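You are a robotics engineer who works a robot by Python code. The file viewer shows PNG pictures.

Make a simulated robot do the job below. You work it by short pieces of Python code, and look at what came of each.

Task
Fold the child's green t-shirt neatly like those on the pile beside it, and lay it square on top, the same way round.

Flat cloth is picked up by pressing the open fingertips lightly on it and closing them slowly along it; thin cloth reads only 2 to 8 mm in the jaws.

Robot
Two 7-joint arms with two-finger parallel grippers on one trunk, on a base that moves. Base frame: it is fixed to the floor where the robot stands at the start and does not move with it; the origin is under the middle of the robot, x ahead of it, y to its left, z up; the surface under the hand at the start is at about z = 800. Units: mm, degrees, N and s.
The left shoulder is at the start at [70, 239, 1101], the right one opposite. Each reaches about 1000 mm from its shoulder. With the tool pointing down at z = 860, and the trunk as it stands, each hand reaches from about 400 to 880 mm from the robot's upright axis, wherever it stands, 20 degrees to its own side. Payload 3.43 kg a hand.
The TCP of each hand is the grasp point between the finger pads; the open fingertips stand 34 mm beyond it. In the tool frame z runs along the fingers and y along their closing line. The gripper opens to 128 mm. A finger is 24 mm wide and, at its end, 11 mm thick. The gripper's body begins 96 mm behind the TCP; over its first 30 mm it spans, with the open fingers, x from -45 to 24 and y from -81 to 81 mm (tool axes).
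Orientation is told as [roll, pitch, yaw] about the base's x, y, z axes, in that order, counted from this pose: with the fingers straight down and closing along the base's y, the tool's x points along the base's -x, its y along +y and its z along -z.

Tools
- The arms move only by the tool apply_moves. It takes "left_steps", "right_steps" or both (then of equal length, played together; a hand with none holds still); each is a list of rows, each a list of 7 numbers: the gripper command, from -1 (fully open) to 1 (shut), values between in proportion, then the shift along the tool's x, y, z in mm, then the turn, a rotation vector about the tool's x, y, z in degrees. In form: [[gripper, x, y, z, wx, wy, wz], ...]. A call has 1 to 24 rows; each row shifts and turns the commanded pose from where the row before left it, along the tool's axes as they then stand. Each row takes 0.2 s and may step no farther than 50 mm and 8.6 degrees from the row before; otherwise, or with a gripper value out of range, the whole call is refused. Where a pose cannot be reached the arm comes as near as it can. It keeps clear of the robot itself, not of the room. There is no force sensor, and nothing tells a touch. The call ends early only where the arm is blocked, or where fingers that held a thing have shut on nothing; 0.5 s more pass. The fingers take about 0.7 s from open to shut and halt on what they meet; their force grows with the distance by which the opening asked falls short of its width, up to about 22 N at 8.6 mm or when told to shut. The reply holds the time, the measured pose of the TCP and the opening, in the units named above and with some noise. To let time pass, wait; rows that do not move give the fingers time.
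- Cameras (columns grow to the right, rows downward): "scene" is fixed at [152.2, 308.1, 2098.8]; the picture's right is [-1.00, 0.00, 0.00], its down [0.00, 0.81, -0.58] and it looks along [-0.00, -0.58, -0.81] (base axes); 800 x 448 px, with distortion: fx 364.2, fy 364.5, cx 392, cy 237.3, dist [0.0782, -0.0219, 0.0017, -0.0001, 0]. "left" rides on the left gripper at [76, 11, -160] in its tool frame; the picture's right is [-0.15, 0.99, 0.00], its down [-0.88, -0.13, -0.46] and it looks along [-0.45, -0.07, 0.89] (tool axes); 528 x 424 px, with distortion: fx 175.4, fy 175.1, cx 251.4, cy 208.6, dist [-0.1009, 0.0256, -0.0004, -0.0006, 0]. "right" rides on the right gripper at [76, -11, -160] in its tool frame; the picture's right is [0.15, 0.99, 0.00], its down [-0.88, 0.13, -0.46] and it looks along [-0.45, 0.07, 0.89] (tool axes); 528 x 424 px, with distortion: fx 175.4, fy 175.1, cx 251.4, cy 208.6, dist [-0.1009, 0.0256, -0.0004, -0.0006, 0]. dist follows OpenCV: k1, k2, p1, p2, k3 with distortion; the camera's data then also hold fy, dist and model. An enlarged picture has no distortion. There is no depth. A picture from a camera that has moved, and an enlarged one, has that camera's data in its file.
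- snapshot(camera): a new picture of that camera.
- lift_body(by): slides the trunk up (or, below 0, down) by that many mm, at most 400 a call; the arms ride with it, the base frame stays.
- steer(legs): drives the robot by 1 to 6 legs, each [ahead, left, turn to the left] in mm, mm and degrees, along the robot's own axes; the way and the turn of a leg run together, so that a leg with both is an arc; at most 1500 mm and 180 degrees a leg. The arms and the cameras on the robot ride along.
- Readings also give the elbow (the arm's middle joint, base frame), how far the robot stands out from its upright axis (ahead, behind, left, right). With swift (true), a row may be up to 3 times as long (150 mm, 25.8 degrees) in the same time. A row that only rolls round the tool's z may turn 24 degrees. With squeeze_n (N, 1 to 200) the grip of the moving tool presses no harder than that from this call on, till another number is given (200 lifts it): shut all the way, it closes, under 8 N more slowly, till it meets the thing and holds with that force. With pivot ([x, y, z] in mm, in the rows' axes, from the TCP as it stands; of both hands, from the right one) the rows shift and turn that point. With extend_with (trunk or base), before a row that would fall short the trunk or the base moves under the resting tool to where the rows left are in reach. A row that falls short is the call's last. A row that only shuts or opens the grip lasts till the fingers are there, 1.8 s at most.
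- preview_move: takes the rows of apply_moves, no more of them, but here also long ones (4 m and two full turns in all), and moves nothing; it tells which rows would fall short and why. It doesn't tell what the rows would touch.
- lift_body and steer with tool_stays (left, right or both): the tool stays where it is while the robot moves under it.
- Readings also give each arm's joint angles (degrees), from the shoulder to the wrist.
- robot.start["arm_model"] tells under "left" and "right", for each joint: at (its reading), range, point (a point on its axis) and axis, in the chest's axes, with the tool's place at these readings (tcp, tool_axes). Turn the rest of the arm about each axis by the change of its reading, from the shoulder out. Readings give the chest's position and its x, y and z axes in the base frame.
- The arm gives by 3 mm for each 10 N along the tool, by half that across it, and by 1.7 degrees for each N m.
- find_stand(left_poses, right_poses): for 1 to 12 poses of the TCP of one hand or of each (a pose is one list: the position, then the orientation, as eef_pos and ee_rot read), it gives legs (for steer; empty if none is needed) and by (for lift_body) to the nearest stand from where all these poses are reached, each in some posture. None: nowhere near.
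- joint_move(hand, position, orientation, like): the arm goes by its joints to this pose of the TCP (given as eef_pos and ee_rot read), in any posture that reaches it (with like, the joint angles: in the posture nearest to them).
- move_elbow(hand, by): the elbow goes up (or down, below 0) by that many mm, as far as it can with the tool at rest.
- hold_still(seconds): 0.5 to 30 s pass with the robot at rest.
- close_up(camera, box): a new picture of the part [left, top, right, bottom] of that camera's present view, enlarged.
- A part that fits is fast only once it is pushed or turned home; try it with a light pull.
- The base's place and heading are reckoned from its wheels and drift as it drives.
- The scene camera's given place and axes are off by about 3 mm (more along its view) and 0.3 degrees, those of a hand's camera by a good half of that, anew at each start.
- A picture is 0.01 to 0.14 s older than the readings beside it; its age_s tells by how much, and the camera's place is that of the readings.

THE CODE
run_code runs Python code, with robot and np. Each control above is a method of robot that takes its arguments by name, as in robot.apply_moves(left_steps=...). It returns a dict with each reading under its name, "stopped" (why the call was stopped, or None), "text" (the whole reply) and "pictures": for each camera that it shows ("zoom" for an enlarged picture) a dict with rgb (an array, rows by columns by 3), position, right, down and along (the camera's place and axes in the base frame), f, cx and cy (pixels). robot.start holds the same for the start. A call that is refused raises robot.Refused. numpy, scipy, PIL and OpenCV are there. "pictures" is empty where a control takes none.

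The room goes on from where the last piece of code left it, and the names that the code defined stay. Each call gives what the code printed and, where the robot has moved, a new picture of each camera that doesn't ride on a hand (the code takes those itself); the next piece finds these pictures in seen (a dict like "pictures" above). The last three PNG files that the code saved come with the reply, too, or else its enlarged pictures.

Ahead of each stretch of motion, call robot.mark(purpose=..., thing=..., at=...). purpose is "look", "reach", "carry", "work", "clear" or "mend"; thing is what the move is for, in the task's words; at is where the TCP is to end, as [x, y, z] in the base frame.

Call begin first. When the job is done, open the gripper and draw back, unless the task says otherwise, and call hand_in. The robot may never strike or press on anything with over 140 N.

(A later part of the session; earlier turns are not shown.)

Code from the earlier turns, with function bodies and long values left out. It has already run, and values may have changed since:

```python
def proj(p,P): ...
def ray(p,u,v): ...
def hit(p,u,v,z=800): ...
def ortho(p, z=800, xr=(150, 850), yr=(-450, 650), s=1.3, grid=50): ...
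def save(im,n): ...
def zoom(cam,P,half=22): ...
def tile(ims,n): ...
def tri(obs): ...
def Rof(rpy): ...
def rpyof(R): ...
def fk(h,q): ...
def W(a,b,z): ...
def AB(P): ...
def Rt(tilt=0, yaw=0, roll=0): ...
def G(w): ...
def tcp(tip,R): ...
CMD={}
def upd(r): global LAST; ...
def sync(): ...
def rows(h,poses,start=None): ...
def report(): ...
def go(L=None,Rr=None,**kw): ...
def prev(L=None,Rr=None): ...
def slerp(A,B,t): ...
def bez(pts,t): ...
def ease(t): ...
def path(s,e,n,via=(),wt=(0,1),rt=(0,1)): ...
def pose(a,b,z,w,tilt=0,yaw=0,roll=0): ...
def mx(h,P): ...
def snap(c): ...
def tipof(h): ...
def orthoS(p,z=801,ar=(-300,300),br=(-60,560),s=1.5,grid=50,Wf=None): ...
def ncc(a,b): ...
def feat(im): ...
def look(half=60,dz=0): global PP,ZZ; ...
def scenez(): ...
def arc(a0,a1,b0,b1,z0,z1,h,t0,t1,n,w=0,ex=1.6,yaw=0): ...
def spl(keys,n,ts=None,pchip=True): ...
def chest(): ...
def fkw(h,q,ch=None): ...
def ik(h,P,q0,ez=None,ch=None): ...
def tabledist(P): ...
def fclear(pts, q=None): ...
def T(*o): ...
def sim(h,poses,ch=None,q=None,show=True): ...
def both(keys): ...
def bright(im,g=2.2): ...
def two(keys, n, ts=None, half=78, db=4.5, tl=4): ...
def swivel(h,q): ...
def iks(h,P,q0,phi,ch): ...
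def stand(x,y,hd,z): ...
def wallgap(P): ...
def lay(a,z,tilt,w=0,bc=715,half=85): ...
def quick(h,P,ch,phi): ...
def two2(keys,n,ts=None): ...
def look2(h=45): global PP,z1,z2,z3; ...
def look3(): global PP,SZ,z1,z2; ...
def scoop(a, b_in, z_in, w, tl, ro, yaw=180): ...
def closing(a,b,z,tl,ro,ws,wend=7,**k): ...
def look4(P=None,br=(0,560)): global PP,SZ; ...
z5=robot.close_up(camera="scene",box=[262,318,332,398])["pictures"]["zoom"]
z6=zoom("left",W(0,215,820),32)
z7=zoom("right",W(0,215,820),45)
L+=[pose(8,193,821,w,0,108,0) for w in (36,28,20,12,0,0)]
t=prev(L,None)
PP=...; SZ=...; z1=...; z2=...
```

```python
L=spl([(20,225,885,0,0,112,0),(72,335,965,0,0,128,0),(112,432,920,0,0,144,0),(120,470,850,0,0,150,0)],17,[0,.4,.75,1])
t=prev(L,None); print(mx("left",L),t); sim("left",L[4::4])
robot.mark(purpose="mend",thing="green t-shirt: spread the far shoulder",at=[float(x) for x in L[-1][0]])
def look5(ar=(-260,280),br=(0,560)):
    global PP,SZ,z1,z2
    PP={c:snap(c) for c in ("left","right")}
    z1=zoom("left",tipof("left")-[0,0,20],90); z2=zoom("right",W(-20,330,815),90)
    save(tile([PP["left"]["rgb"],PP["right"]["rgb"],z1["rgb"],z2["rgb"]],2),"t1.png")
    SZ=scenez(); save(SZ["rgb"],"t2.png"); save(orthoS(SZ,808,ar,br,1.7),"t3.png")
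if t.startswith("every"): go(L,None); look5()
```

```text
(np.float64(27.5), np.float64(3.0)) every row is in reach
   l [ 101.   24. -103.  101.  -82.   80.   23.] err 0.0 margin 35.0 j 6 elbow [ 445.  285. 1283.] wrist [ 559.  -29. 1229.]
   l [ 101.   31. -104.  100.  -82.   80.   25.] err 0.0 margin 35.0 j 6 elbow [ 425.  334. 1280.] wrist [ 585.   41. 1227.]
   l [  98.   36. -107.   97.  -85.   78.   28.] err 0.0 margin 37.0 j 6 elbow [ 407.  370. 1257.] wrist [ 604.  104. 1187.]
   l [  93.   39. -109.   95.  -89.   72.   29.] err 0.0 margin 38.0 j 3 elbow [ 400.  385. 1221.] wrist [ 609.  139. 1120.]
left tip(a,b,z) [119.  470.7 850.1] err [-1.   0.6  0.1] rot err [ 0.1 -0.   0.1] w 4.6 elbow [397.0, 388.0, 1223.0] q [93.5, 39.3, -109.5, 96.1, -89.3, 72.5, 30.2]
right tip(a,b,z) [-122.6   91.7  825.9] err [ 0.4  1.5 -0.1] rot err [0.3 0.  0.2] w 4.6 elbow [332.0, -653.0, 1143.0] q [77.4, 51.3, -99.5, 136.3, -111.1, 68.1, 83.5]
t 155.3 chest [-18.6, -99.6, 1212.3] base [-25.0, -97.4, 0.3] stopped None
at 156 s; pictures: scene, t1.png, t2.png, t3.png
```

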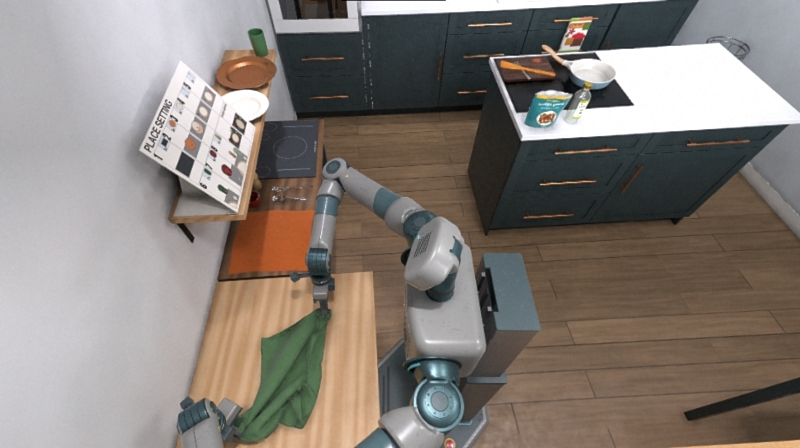

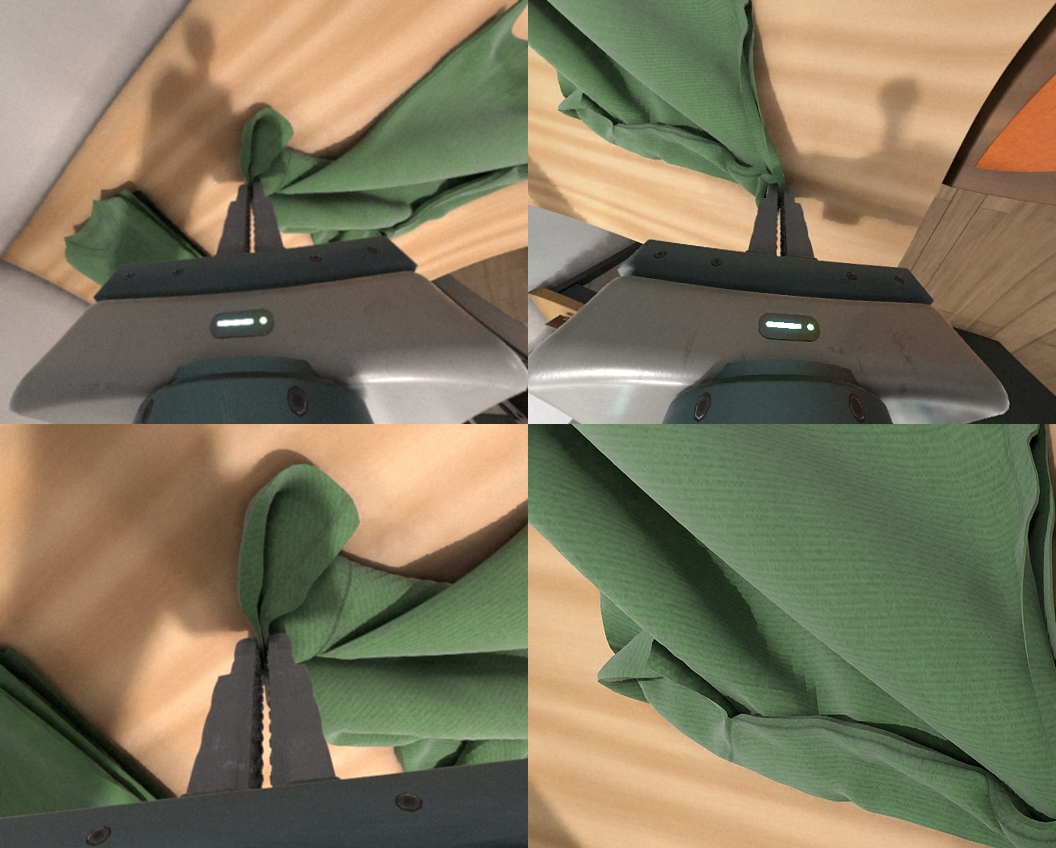

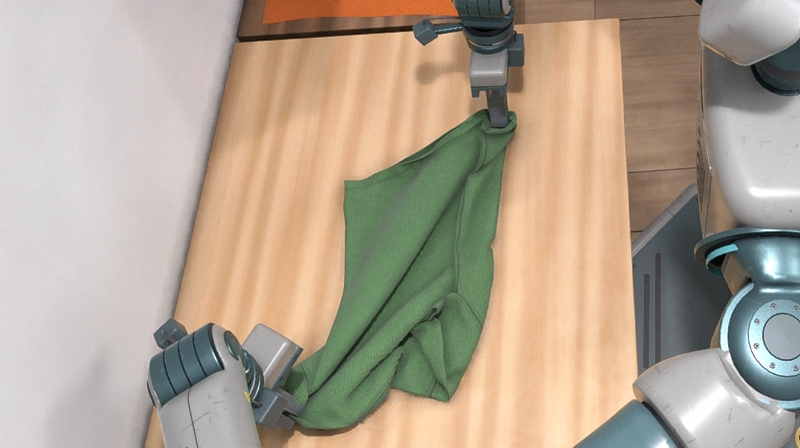

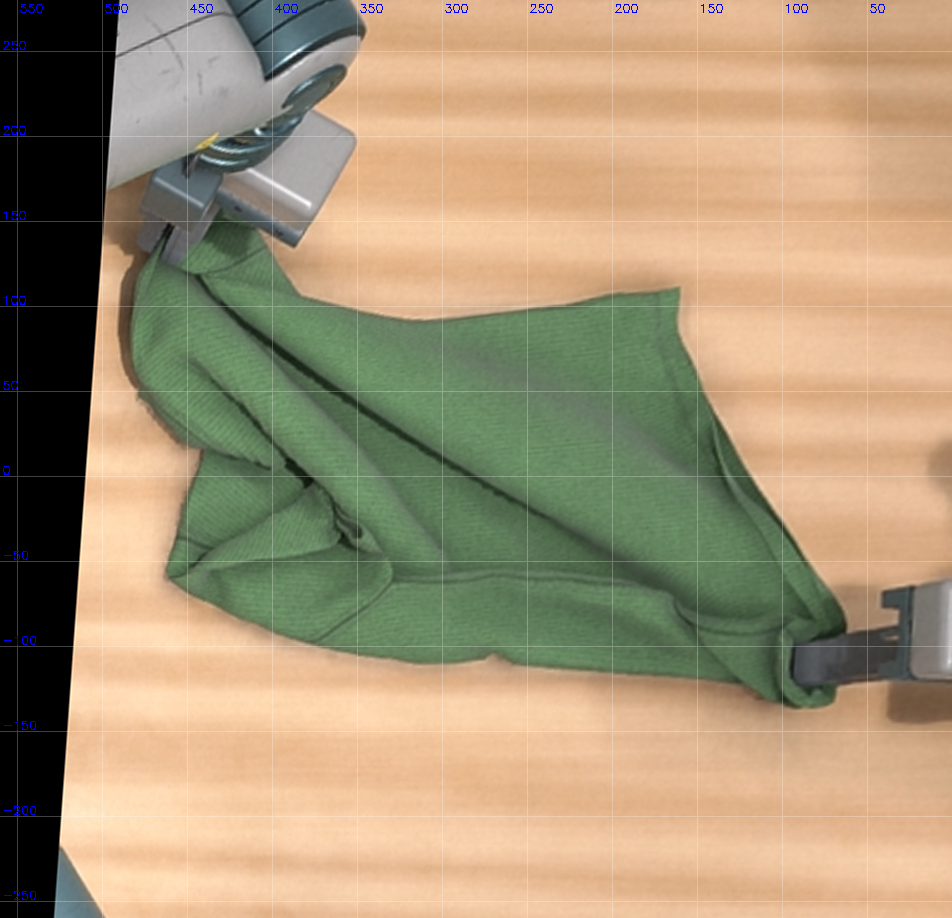

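```python
z5=robot.close_up(camera="scene",box=[262,378,326,440])["pictures"]["zoom"]; save(bright(z5["rgb"],1.3),"t2.png")
z6=zoom("right",W(-50,430,815),32); z7=zoom("left",W(-40,400,815),40)
save(np.hstack([bright(z6["rgb"],1.2),z7["rgb"]]),"t1.png")
```

```text
at 156 s; pictures: t2.png, t1.png
```

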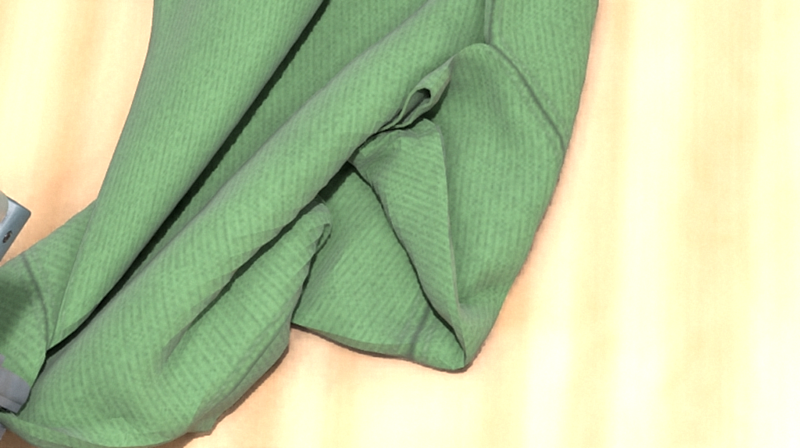

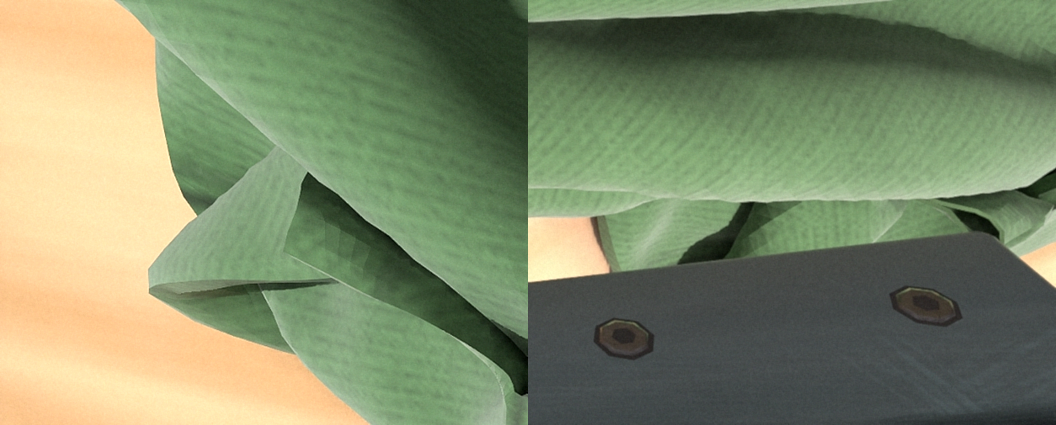

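```python
Rr=spl([(-123,90,826,0,3,180,14),(-123,88,828,30,3,180,14),(-123,92,885,30,4,180,10),(-70,300,915,28,5,170,3),(-34,432,872,28,5,162,0)],20,[0,.15,.35,.7,1])
L=path(CMD["left"],pose(122,472,850,0,-18,150,0),20,rt=(0,.5))
t=prev(L,Rr); print(mx("right",Rr),t); sim("right",Rr[-1:])
robot.mark(purpose="mend",thing="green t-shirt: reach for the near shoulder",at=[float(x) for x in Rr[-1][0]])
if t.startswith("every"):
    go(L,Rr)
    PP={c:snap(c) for c in ("left","right")}
    z2=zoom("right",W(-34,432,805),50)
    save(np.hstack([PP["right"]["rgb"],bright(z2["rgb"],1.4)]),"t1.png")
    save(bright(orthoS(z2,803,(-110,50),(360,500),5,20),1.4),"t2.png")
```

```text
(np.float64(41.0), np.float64(2.1)) every row is in reach
   r [  84.   -8.  -95.   92. -101.   87.  115.] err 0.0 margin 15.0 j 2 elbow [ 465. -247. 1166.] wrist [ 434.   89. 1141.]
left tip(a,b,z) [121.6 472.4 850.6] err [-0.4  0.3  0.6] rot err [ 0.1  0.1 -0.2] w 4.6 elbow [428.0, 338.0, 1207.0] q [90.7, 31.5, -108.4, 74.6, -71.8, 85.7, 13.6]
right tip(a,b,z) [-34.2 432.3 871.7] err [-0.3  0.3 -0.3] rot err [-0.1 -0.1 -0.1] w 29.6 elbow [465.0, -247.0, 1177.0] q [85.5, -8.0, -96.1, 93.3, -100.1, 85.5, 116.4]
t 161.7 chest [-17.7, -97.6, 1212.4] base [-25.0, -97.4, 0.3] stopped None
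Traceback (most recent call last):
  File "code65", line 9, in <module>
    save(np.hstack([PP["right"]["rgb"],bright(z2["rgb"],1.4)]),"t1.png")
         ~~~~~~~~~^^^^^^^^^^^^^^^^^^^^^^^^^^^^^^^^^^^^^^^^^^^^
ValueError: all the input array dimensions except for the concatenation axis must match exactly, but along dimension 0, the array at index 0 has size 424 and the array at index 1 has size 425
at 162 s; pictures: scene, 460_zoom.png
```

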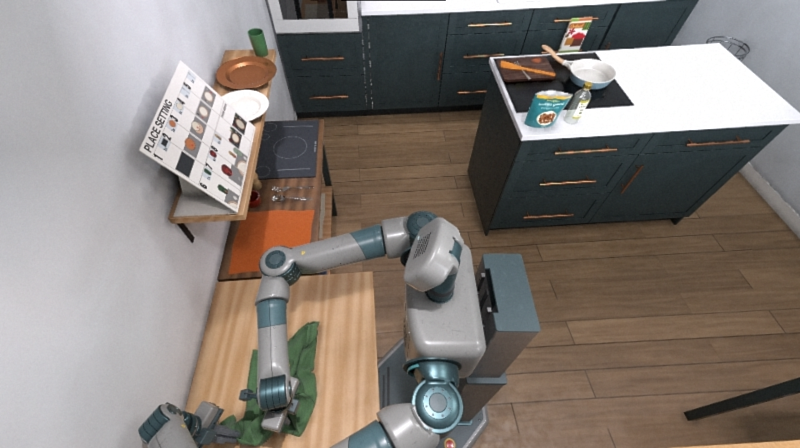

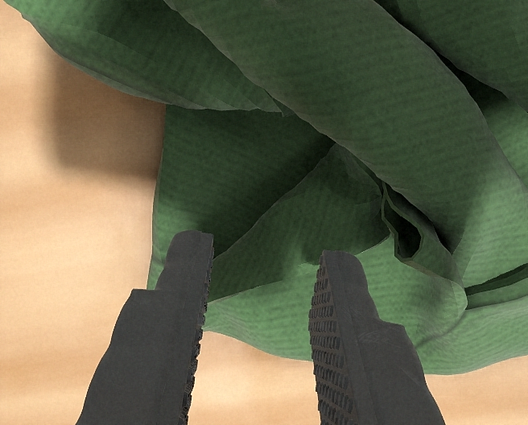

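```python
save(bright(orthoS(z2,803,(-110,50),(350,500),5,20),1.5),"t2.png"); print(AB(z2["position"]))
```

```text
[  23.5837013   418.97548739 1071.4       ]
at 162 s; pictures: t2.png
```

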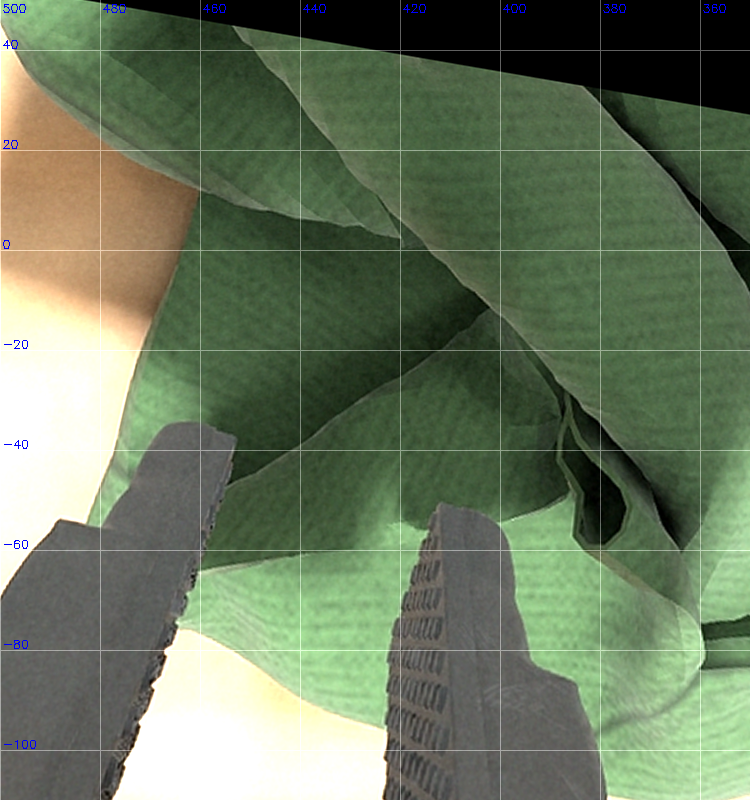

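```python
e=pose(-12,447.5,800.3,27,3,162,0)
Rr=path(CMD["right"],e,8,via=[e[0]+[0,0,45]],wt=(0,.4))+[pose(-12,447.5,800.3,w,3,162,0) for w in (22,17,12,7,0,0)]
t=prev(None,Rr); print(t)
robot.mark(purpose="mend",thing="green t-shirt: pinch the near shoulder",at=[float(x) for x in e[0]])
if t.startswith("every"):
    go(None,Rr)
    za=zoom("right",tipof("right"),50)
    if not LAST["stopped"]: go(None,path(CMD["right"],pose(-50,460,860,0,3,170,0),5))
    PP={c:snap(c) for c in ("left","right")}
    z2=zoom("right",tipof("right")-[0,0,20],70)
    save(tile([PP["left"]["rgb"],PP["right"]["rgb"],bright(za["rgb"],1.4),bright(z2["rgb"],1.3)],2),"t1.png")
```

```text
every row is in reach
left tip(a,b,z) [120.5 471.7 850.9] err [-1.5 -0.5  0.9] rot err [ 0.1  0.1 -0.2] w 4.6 elbow [428.0, 338.0, 1207.0] q [90.7, 31.5, -108.4, 74.7, -71.8, 85.7, 13.7]
right tip(a,b,z) [-11.8 447.2 803.7] err [ 0.2 -0.2  3.4] rot err [-0. -0.  0.] w 0.0 elbow [454.0, -228.0, 1133.0] q [79.7, -10.6, -99.6, 82.3, -102.4, 81.2, 108.9]
t 170.5 chest [-18.5, -98.0, 1212.4] base [-25.0, -97.5, 0.3] stopped None
left tip(a,b,z) [120.8 471.8 850.6] err [-1.1 -0.4  0.6] rot err [ 0.1  0.1 -0.2] w 4.6 elbow [428.0, 338.0, 1207.0] q [90.7, 31.4, -108.4, 74.7, -71.8, 85.7, 13.7]
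right tip(a,b,z) [-49.7 459.6 859.5] err [ 0.3 -0.5 -0.5] rot err [ 0.2  0.  -0.1] w 0.0 elbow [457.0, -221.0, 1166.0] q [84.0, -11.5, -96.4, 89.6, -99.1, 84.9, 108.1]
t 172.0 chest [-17.9, -97.4, 1212.4] base [-25.0, -97.4, 0.3] stopped None
at 172 s; pictures: scene, t1.png
```

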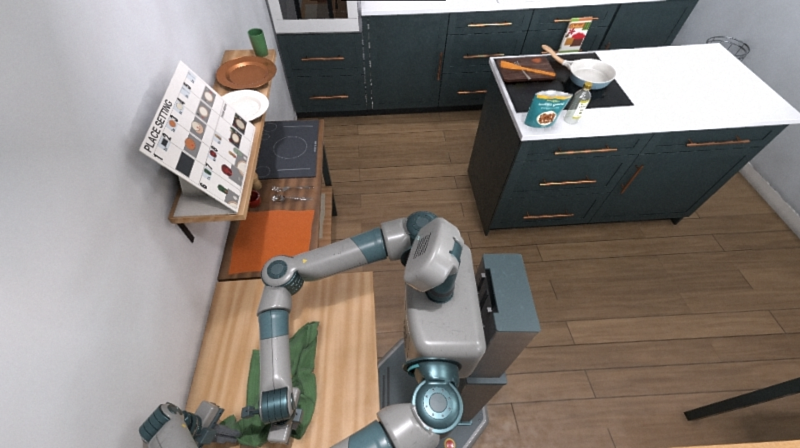

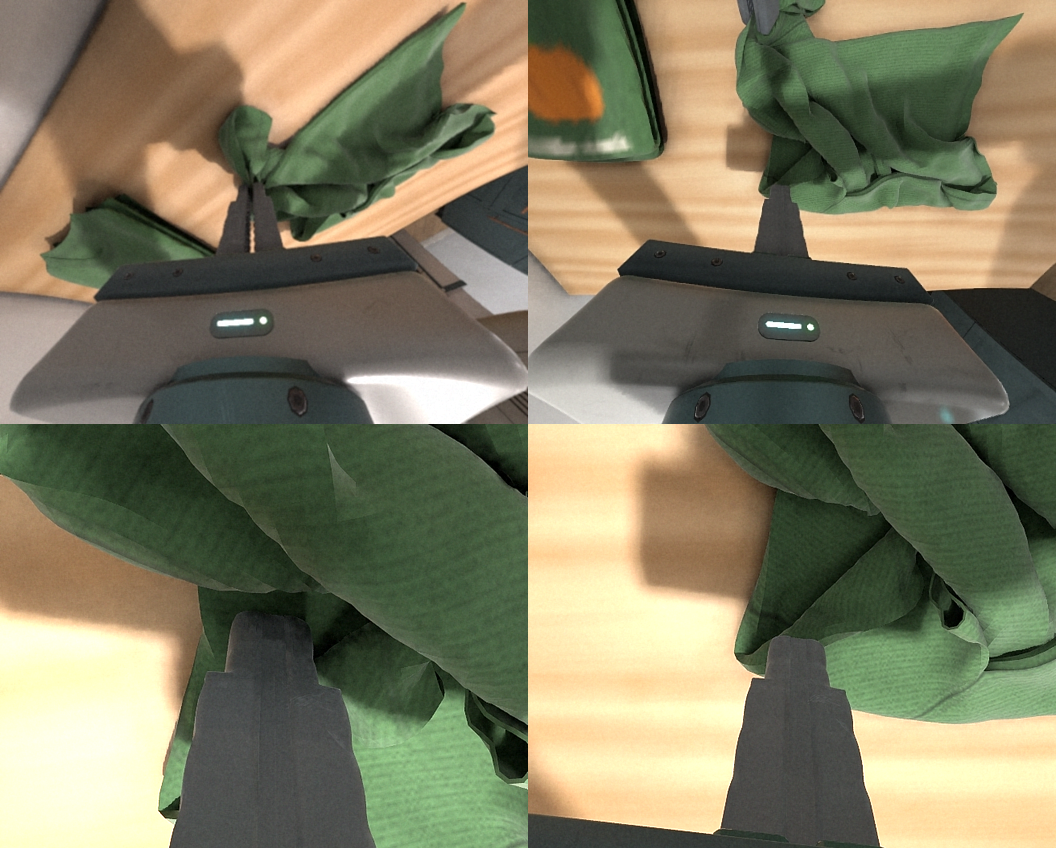

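```python
e=pose(-19,463,799.6,30,0,252,0)
Rr=spl([(-50,460,860,0,3,170,0),(-34,464,862,22,2,215,0),(-20,463,846,30,0,250,0),(-19,463,799.6,30,0,252,0)],14,[0,.3,.62,1])
R2=[pose(-19,463,799.6,w,0,252,0) for w in (25,20,15,9,0,0)]
t=prev(None,Rr+R2); print(mx("right",Rr),t); sim("right",Rr[-1:])
robot.mark(purpose="mend",thing="green t-shirt: pinch the near shoulder again",at=[float(x) for x in e[0]])
if t.startswith("every"):
    go(None,Rr,swift=True); za=zoom("right",tipof("right"),45)
    if not LAST["stopped"]: go(None,R2)
    z2=zoom("right",tipof("right"),45); PP={c:snap(c) for c in ("left","right")}
    save(tile([PP["left"]["rgb"],PP["right"]["rgb"],bright(za["rgb"],1.3),bright(z2["rgb"],1.3)],2),"t1.png")
```

```text
(np.float64(11.1), np.float64(11.8)) every row is in reach
   r [  81.  -13. -102.   78.  -97.   79.   16.] err 0.0 margin 10.0 j 2 elbow [ 452. -208. 1140.] wrist [ 471.  122. 1070.]
left tip(a,b,z) [120.4 471.6 850.9] err [-1.6 -0.6  0.9] rot err [ 0.1  0.1 -0.2] w 4.6 elbow [428.0, 337.0, 1207.0] q [90.7, 31.4, -108.4, 74.7, -71.8, 85.6, 13.7]
right tip(a,b,z) [-19.2 463.3 802.8] err [-0.   0.4  3.2] rot err [-0.1  0.2 -0.2] w 30.0 elbow [450.0, -209.0, 1143.0] q [81.1, -13.3, -101.5, 77.8, -96.7, 79.2, 16.9]
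t 175.3 chest [-18.5, -97.8, 1212.6] base [-25.0, -97.4, 0.3] stopped None
left tip(a,b,z) [120.6 471.8 850.6] err [-1.4 -0.4  0.6] rot err [ 0.1  0.1 -0.2] w 4.6 elbow [428.0, 337.0, 1207.0] q [90.7, 31.4, -108.4, 74.6, -71.8, 85.7, 13.7]
right tip(a,b,z) [-19.5 464.  802.9] err [-0.2  0.9  3.3] rot err [ 0.1  0.5 -0.2] w 3.4 elbow [450.0, -210.0, 1142.0] q [81.0, -13.1, -101.3, 77.8, -96.5, 79.0, 16.7]
t 178.0 chest [-18.6, -97.5, 1212.4] base [-25.0, -97.4, 0.3] stopped None
at 178 s; pictures: scene, t1.png
```

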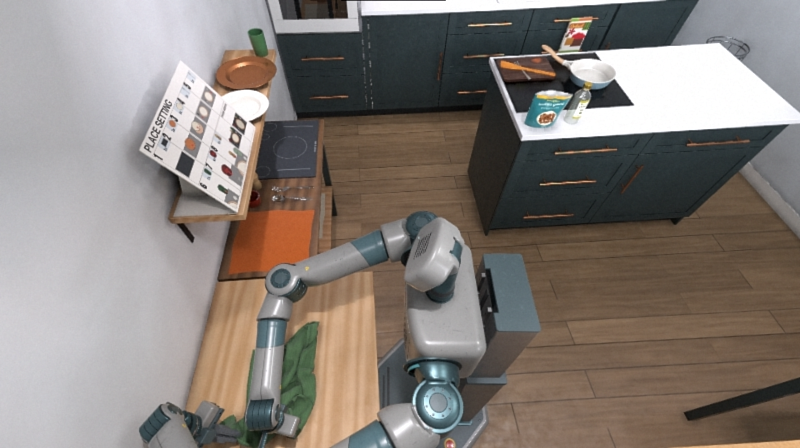

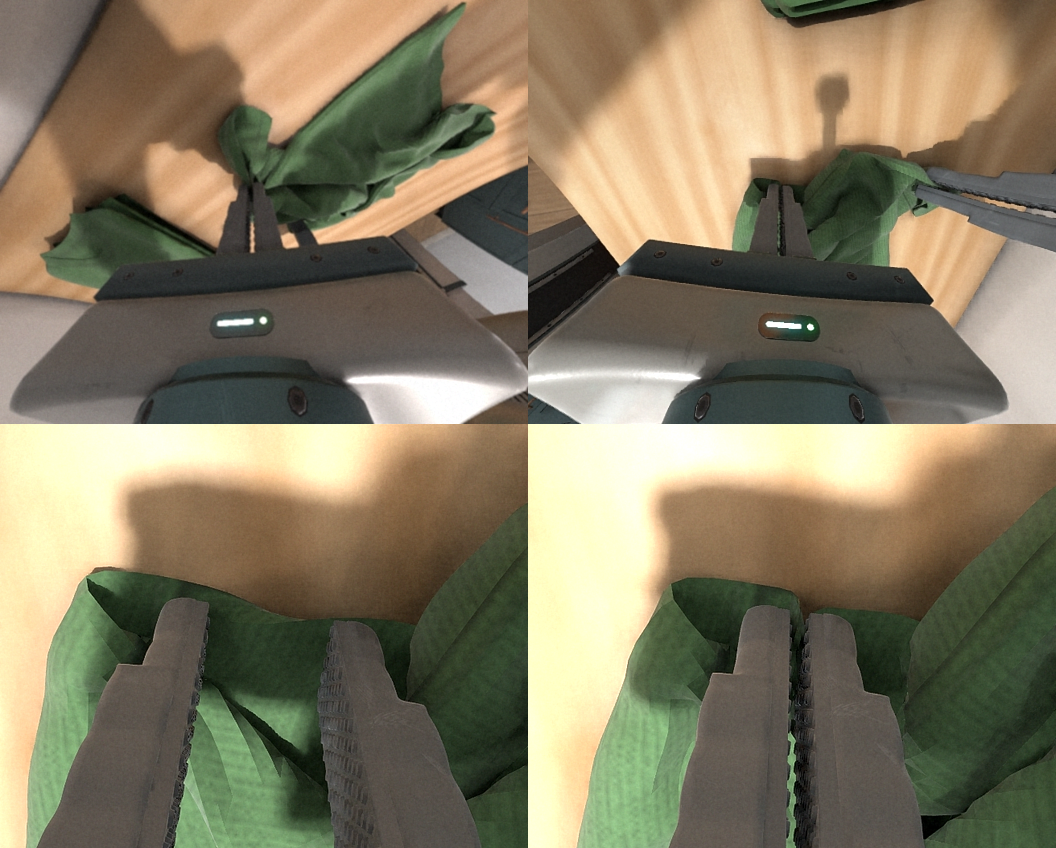

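```python
L=spl([(122,472,850,0,-18,150,0),(122,462,900,0,-10,165,0),(118,440,1030,0,-4,180,0)],14)
Rr=spl([(-19,463,803,0,0,252,0),(-70,458,885,0,0,262,0),(-136,440,1030,0,2,270,0)],14)
t=prev(L,Rr); print(mx("right",Rr),t); sim("right",Rr[-1:])
robot.mark(purpose="mend",thing="green t-shirt: lift by the shoulders to spread it",at=[float(x) for x in L[-1][0]])
def look6():
    global PP,SZ,z1,z2
    PP={c:snap(c) for c in ("left","right")}
    mid=(tipof("left")+tipof("right"))/2
    z1=zoom("left",tipof("left")-[0,0,60],90); z2=zoom("right",mid-[0,0,40],110)
    save(tile([PP["left"]["rgb"],PP["right"]["rgb"],z1["rgb"],z2["rgb"]],2),"t1.png")
    SZ=scenez(); save(SZ["rgb"],"t2.png")
if t.startswith("every"): go(L,Rr); look6()
```

```text
(np.float64(27.1), np.float64(1.6)) every row is in reach
   r [100. -10. -85. 104. -81.  92.  20.] err 0.0 margin 13.0 j 2 elbow [ 457. -229. 1289.] wrist [ 346.   91. 1300.]
left tip(a,b,z) [ 116.8  440.  1030.7] err [-1.3  0.1  0.7] rot err [-0.2 -0.1  0. ] w 4.6 elbow [397.0, 361.0, 1327.0] q [109.4, 35.2, -106.6, 92.0, -71.2, 86.4, 57.5]
right tip(a,b,z) [-135.7  440.3 1029.4] err [ 0.3  0.5 -0.6] rot err [-0.3  0.1 -0.2] w 3.0 elbow [455.0, -228.0, 1290.0] q [100.2, -10.6, -84.6, 103.9, -81.4, 91.9, 21.2]
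t 181.7 chest [-18.2, -97.4, 1213.0] base [-25.0, -97.4, 0.3] stopped None
at 183 s; pictures: scene, t1.png, t2.png
```

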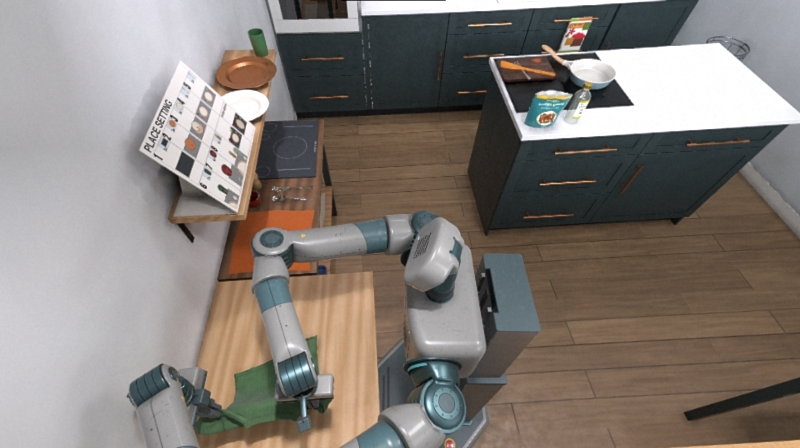

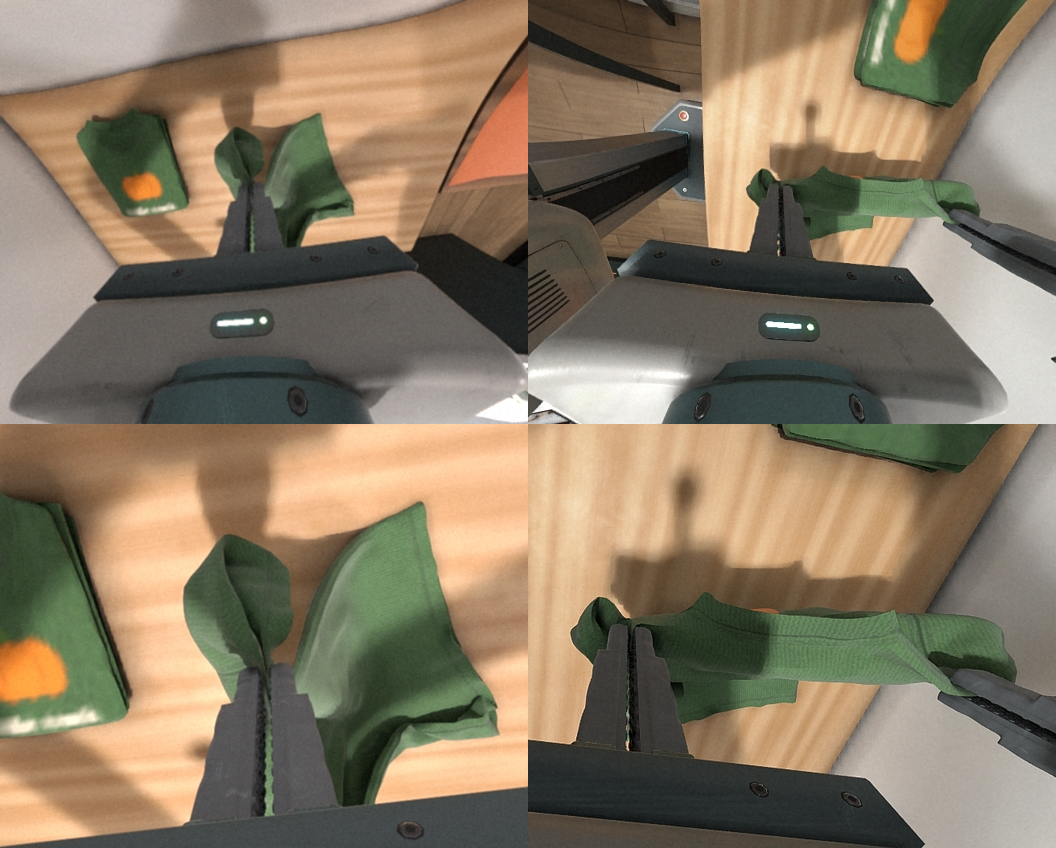

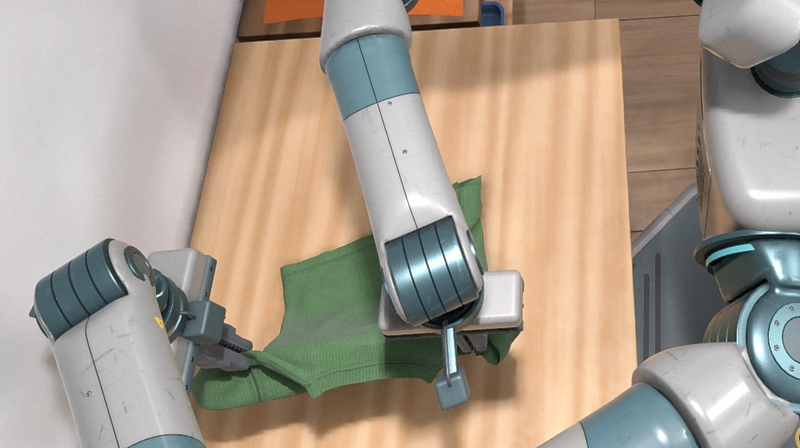

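```python
def sh(keys,n,ts=None):
    # (b,z,rollL,rollR)
    return (spl([(134,b,z,0,-3,180,rl) for b,z,rl,rr in keys],n,ts),spl([(-123,b,z,0,2,270,rr) for b,z,rl,rr in keys],n,ts))
KEY=[(440,1150,0,0),(250,1280,-18,0),(0,1275,-35,-12),(70,1222,-35,-12),(150,1160,-35,-12),(330,1000,-30,-8),(505,828,-25,0)]
c,A=chest()
for lift in (120,170):
    L,Rr=sh(KEY,6); ch=(c+[0,0,lift],A); print(lift); sim("left",L,ch); sim("right",Rr,ch)
```

```text
120
   l [112.  20. -95.  75. -59.  84.  59.] err 0.0 margin 31.0 j 6 elbow [ 433.  261. 1481.] wrist [ 647.    5. 1536.]
   l [105.  -2. -90.  56. -58.  69.  60.] err 0.0 margin 21.0 j 2 elbow [ 460.   95. 1441.] wrist [ 659. -173. 1496.]
   l [101.   9. -92.  71. -61.  63.  61.] err 0.0 margin 32.0 j 2 elbow [ 468.  177. 1415.] wrist [ 654. -103. 1443.]
   l [ 97.  20. -94.  81. -64.  59.  59.] err 0.0 margin 43.0 j 2 elbow [ 459.  256. 1381.] wrist [ 649.  -24. 1381.]
   l [  87.   37. -100.   88.  -69.   56.   46.] err 0.0 margin 47.0 j 3 elbow [ 408.  374. 1305.] wrist [ 637.  136. 1233.]
   l [  72.   45. -102.   74.  -69.   54.   21.] err 0.0 margin 45.0 j 3 elbow [ 356.  422. 1226.] wrist [ 627.  290. 1072.]
   r [108.  15. -72. 118. -66. 101.  14.] err 0.0 margin 14.0 j 6 elbow [ 446. -419. 1472.] wrist [ 372.  -98. 1550.]
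   r [106.  44. -71. 129. -64. 117.  -5.] err 0.0 margin -2.0 j 6 elbow [ 360. -612. 1436.] wrist [ 386. -291. 1539.]
   r [102.  35. -75. 131. -69. 111.   6.] err 0.0 margin 4.0 j 6 elbow [ 409. -552. 1421.] wrist [ 381. -222. 1486.]
   r [ 97.  22. -81. 130. -76. 107.  15.] err 0.0 margin 8.0 j 6 elbow [ 453. -469. 1389.] wrist [ 376. -142. 1424.]
   r [ 83.  -0. -94. 113. -97.  97.  20.] err 0.0 margin 18.0 j 6 elbow [ 472. -301. 1277.] wrist [ 364.   19. 1267.]
   r [  67.  -19. -105.   81. -113.   80.   11.] err 0.0 margin 4.0 j 2 elbow [ 409. -169. 1171.] wrist [ 355.  156. 1098.]
170
   l [108.  21. -96.  79. -62.  79.  60.] err 0.0 margin 36.0 j 6 elbow [ 439.  270. 1506.] wrist [ 647.    5. 1536.]
   l [101.  -1. -91.  60. -61.  65.  60.] err 0.0 margin 22.0 j 2 elbow [ 468.  104. 1463.] wrist [ 659. -173. 1496.]
   l [ 97.   9. -93.  73. -64.  60.  61.] err 0.0 margin 32.0 j 2 elbow [ 472.  181. 1436.] wrist [ 654. -103. 1443.]
   l [ 93.  20. -95.  82. -67.  56.  58.] err 0.0 margin 43.0 j 2 elbow [ 461.  257. 1401.] wrist [ 649.  -24. 1381.]
   l [  82.   36. -101.   86.  -71.   53.   43.] err 0.0 margin 46.0 j 3 elbow [ 409.  368. 1327.] wrist [ 637.  136. 1233.]
   l [  67.   42. -100.   68.  -69.   52.   16.] err 0.0 margin 47.0 j 3 elbow [ 359.  405. 1244.] wrist [ 627.  290. 1072.]
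   r [104.  16. -76. 122. -71.  98.  15.] err 0.0 margin 17.0 j 6 elbow [ 454. -421. 1495.] wrist [ 372.  -98. 1550.]
   r [104.  46. -76. 133. -70. 112.  -5.] err 0.0 margin 3.0 j 6 elbow [ 358. -621. 1467.] wrist [ 386. -291. 1539.]
   r [ 99.  35. -80. 134. -75. 107.   6.] err 0.0 margin 8.0 j 6 elbow [ 411. -556. 1447.] wrist [ 381. -222. 1486.]
   r [ 93.  23. -86. 132. -83. 104.  15.] err 0.0 margin 11.0 j 6 elbow [ 455. -470. 1409.] wrist [ 376. -142. 1424.]
   r [  79.   -0.  -98.  112. -103.   95.   19.] err 0.0 margin 20.0 j 6 elbow [ 467. -302. 1294.] wrist [ 364.   19. 1267.]
   r [  62.  -19. -108.   76. -116.   77.    8.] err 0.0 margin 4.0 j 2 elbow [ 392. -167. 1190.] wrist [ 355.  156. 1098.]
at 183 s; pictures: none, as the robot has not moved
```

```python
robot.mark(purpose="mend",thing="green t-shirt: hang it free by the shoulders",at=[float(x) for x in pose(134,20,1292,0,-3,180,-35)[0]])
r=robot.lift_body(by=150); upd(r); sync(); CMD["left"]=CMD["left"][:2]+(0,); CMD["right"]=CMD["right"][:2]+(0,)
L=spl([(117,440,1180,0,-4,180,0),(128,360,1275,0,-3,180,-10),(134,180,1296,0,-3,180,-24),(134,20,1292,0,-3,180,-35)],22,[0,.28,.64,1])
Rr=spl([(-136,440,1180,0,2,270,0),(-128,360,1275,0,2,270,0),(-123,180,1296,0,2,270,0),(-123,20,1292,0,2,270,0)],22,[0,.28,.64,1])
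t=prev(L,Rr); print(mx("right",Rr),t)
if t.startswith("every"):
    go(L,Rr); look6()
    a=robot.close_up(camera="scene",box=[165,200,380,340])["pictures"]["zoom"]; save(a["rgb"],"t2.png")
```

```text
(np.float64(25.0), np.float64(0.4)) every row is in reach
left tip(a,b,z) [ 133.4   17.  1291.7] err [-0.2 -3.1 -0.3] rot err [ 0.   0.2 -0.1] w 4.6 elbow [463.0, 122.0, 1467.0] q [104.0, 1.8, -89.5, 62.2, -59.7, 67.0, 61.5]
right tip(a,b,z) [-123.1   18.  1290.6] err [ 0.2 -2.2 -1.4] rot err [0.3 0.2 0.3] w 3.0 elbow [329.0, -647.0, 1463.0] q [107.8, 50.1, -73.5, 130.0, -63.1, 104.1, -9.3]
t 191.4 chest [-17.5, -101.4, 1362.2] base [-25.0, -97.4, 0.3] stopped None
at 193 s; pictures: scene, t1.png, t2.png
```

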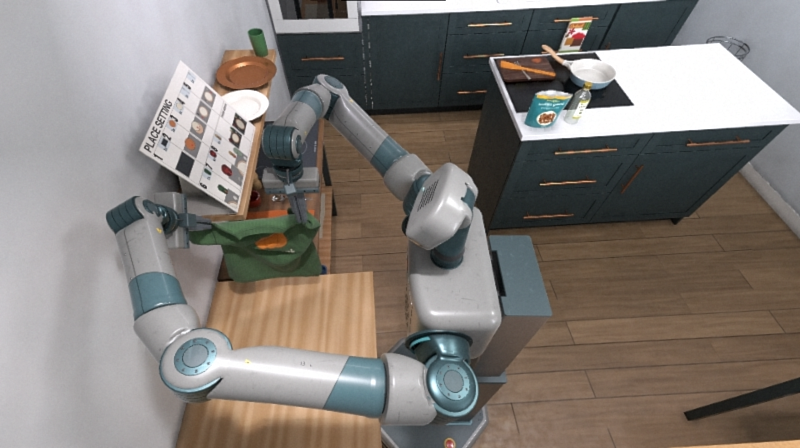

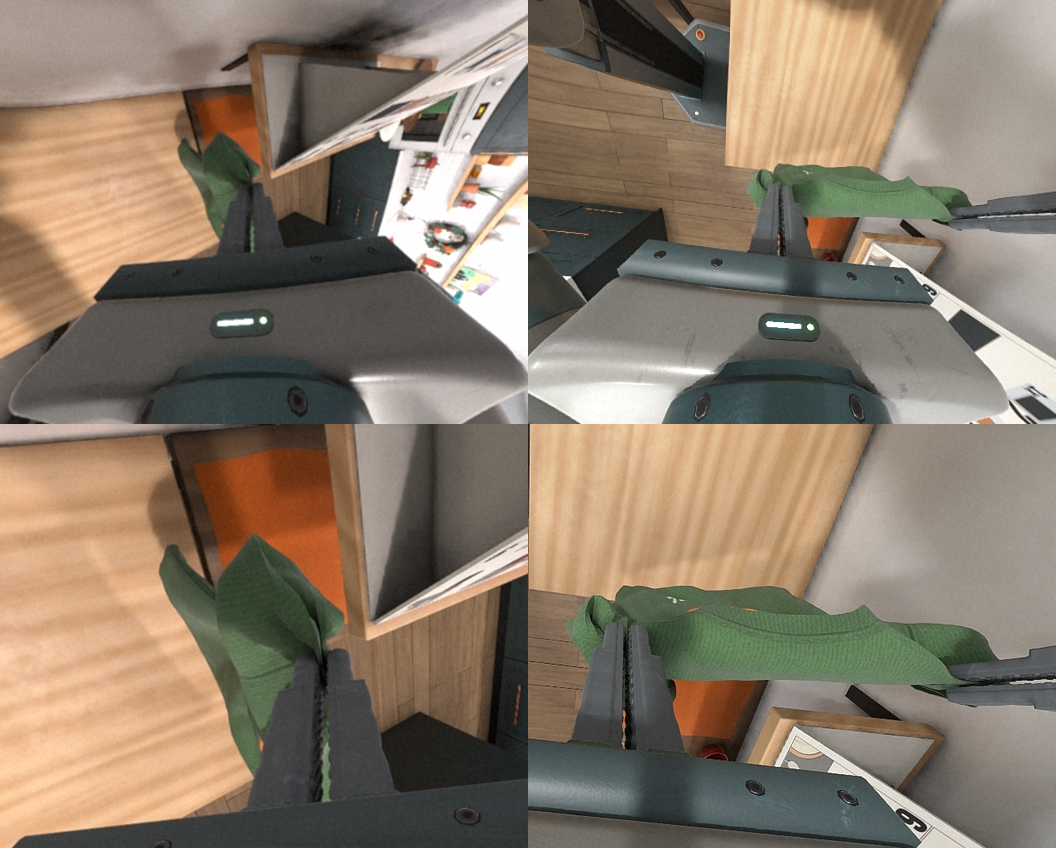

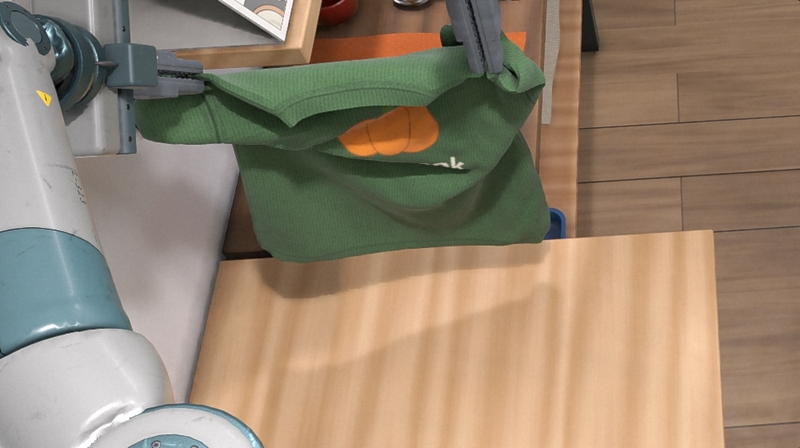

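```python
print(T((z1,168,547-424),(a,278,262)))
for z in (840,870,900,930): print(z,AB(hit(a,278,262,z)).round(),AB(hit(a,430,247,z)).round(),AB(hit(a,545,241,z)).round(),"| right cam",AB(hit(z2,628-528,587-424,z)).round(),AB(hit(z2,740-528,587-424,z)).round(),"left",AB(hit(z1,168,547-424,z)).round())
z3=zoom("left",W(40,0,900),55); z4=zoom("right",W(-60,10,900),50); z5=robot.close_up(camera="scene",box=[210,215,330,290])["pictures"]["zoom"]
save(np.hstack([z3["rgb"],z4["rgb"]]),"t1.png"); save(z5["rgb"],"t2.png")
```

```text
(array([184.3,  -5.6, 935.9]), [5.96, 5.96])
840 [229. -55. 840.] [ 47. -63. 840.] [-93. -61. 840.] | right cam [-92. -48. 840.] [143. -14. 840.] left [174. -34. 840.]
870 [216. -38. 870.] [ 38. -46. 870.] [-98. -44. 870.] | right cam [-94. -41. 870.] [129.  -9. 870.] left [176. -27. 870.]
900 [203. -21. 900.] [ 29. -28. 900.] [-104.  -27.  900.] | right cam [-97. -35. 900.] [116.  -4. 900.] left [178. -20. 900.]
930 [189.  -3. 930.] [ 21. -11. 930.] [-109.   -9.  930.] | right cam [-99. -28. 930.] [103.   1. 930.] left [181. -12. 930.]
at 193 s; pictures: t1.png, t2.png
```

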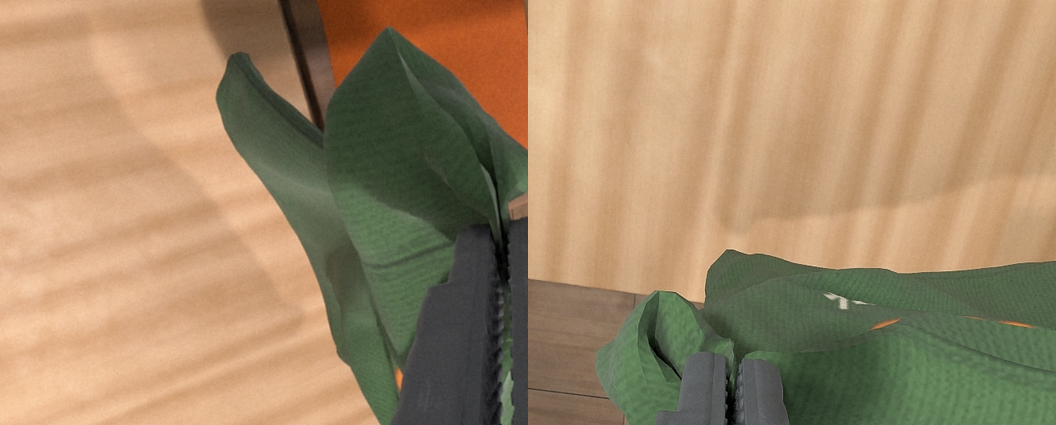

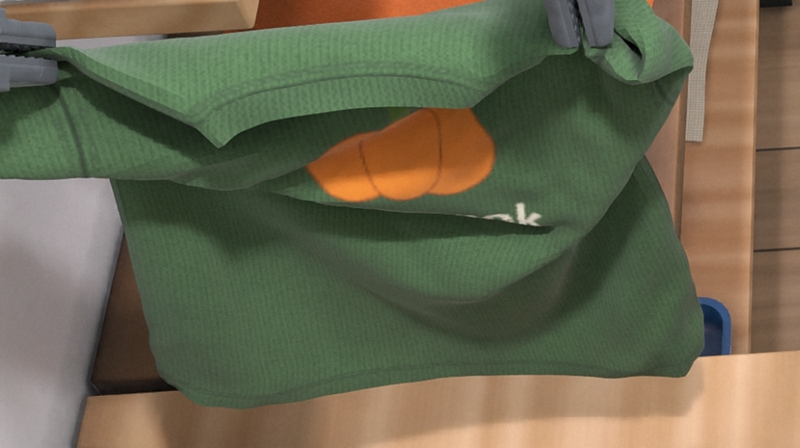

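```python
KEY=[(20,1292,-35,0),(42,1205,-35,0),(120,1140,-35,0),(290,990,-32,0),(450,852,-27,0),(498,826,-25,0)]
ts=[0,.14,.29,.6,.88,1]
L,Rr=sh(KEY,30,ts)
t=prev(L[:24],Rr[:24]); print(mx("right",Rr),t)
robot.mark(purpose="mend",thing="green t-shirt: lay it out flat again",at=[float(x) for x in L[-1][0]])
if t.startswith("every"):
    L,Rr=sh(KEY,24,ts); go(L,Rr); look6()
    save(np.hstack([orthoS(SZ,805,(-300,300),(-60,560),1.2),orthoS(PP["left"],805,(-300,300),(-60,560),1.2)]),"t3.png")
```

```text
(np.float64(27.5), np.float64(0.0)) every row is in reach
left tip(a,b,z) [134.3 497.6 827.9] err [ 0.3 -0.5  1.9] rot err [ 0.1 -0.1  0.1] w 4.6 elbow [358.0, 410.0, 1242.0] q [69.8, 43.1, -101.8, 72.3, -69.7, 51.6, 20.3]
right tip(a,b,z) [-123.9  499.8  827.6] err [-1.1  1.5  1.6] rot err [ 0.4 -0.2  0.3] w 3.0 elbow [399.0, -179.0, 1176.0] q [63.3, -17.6, -106.1, 80.2, -116.7, 79.1, 10.1]
t 199.6 chest [-17.8, -96.4, 1363.2] base [-25.0, -97.4, 0.3] stopped None
at 200 s; pictures: scene, t1.png, t2.png, t3.png
```

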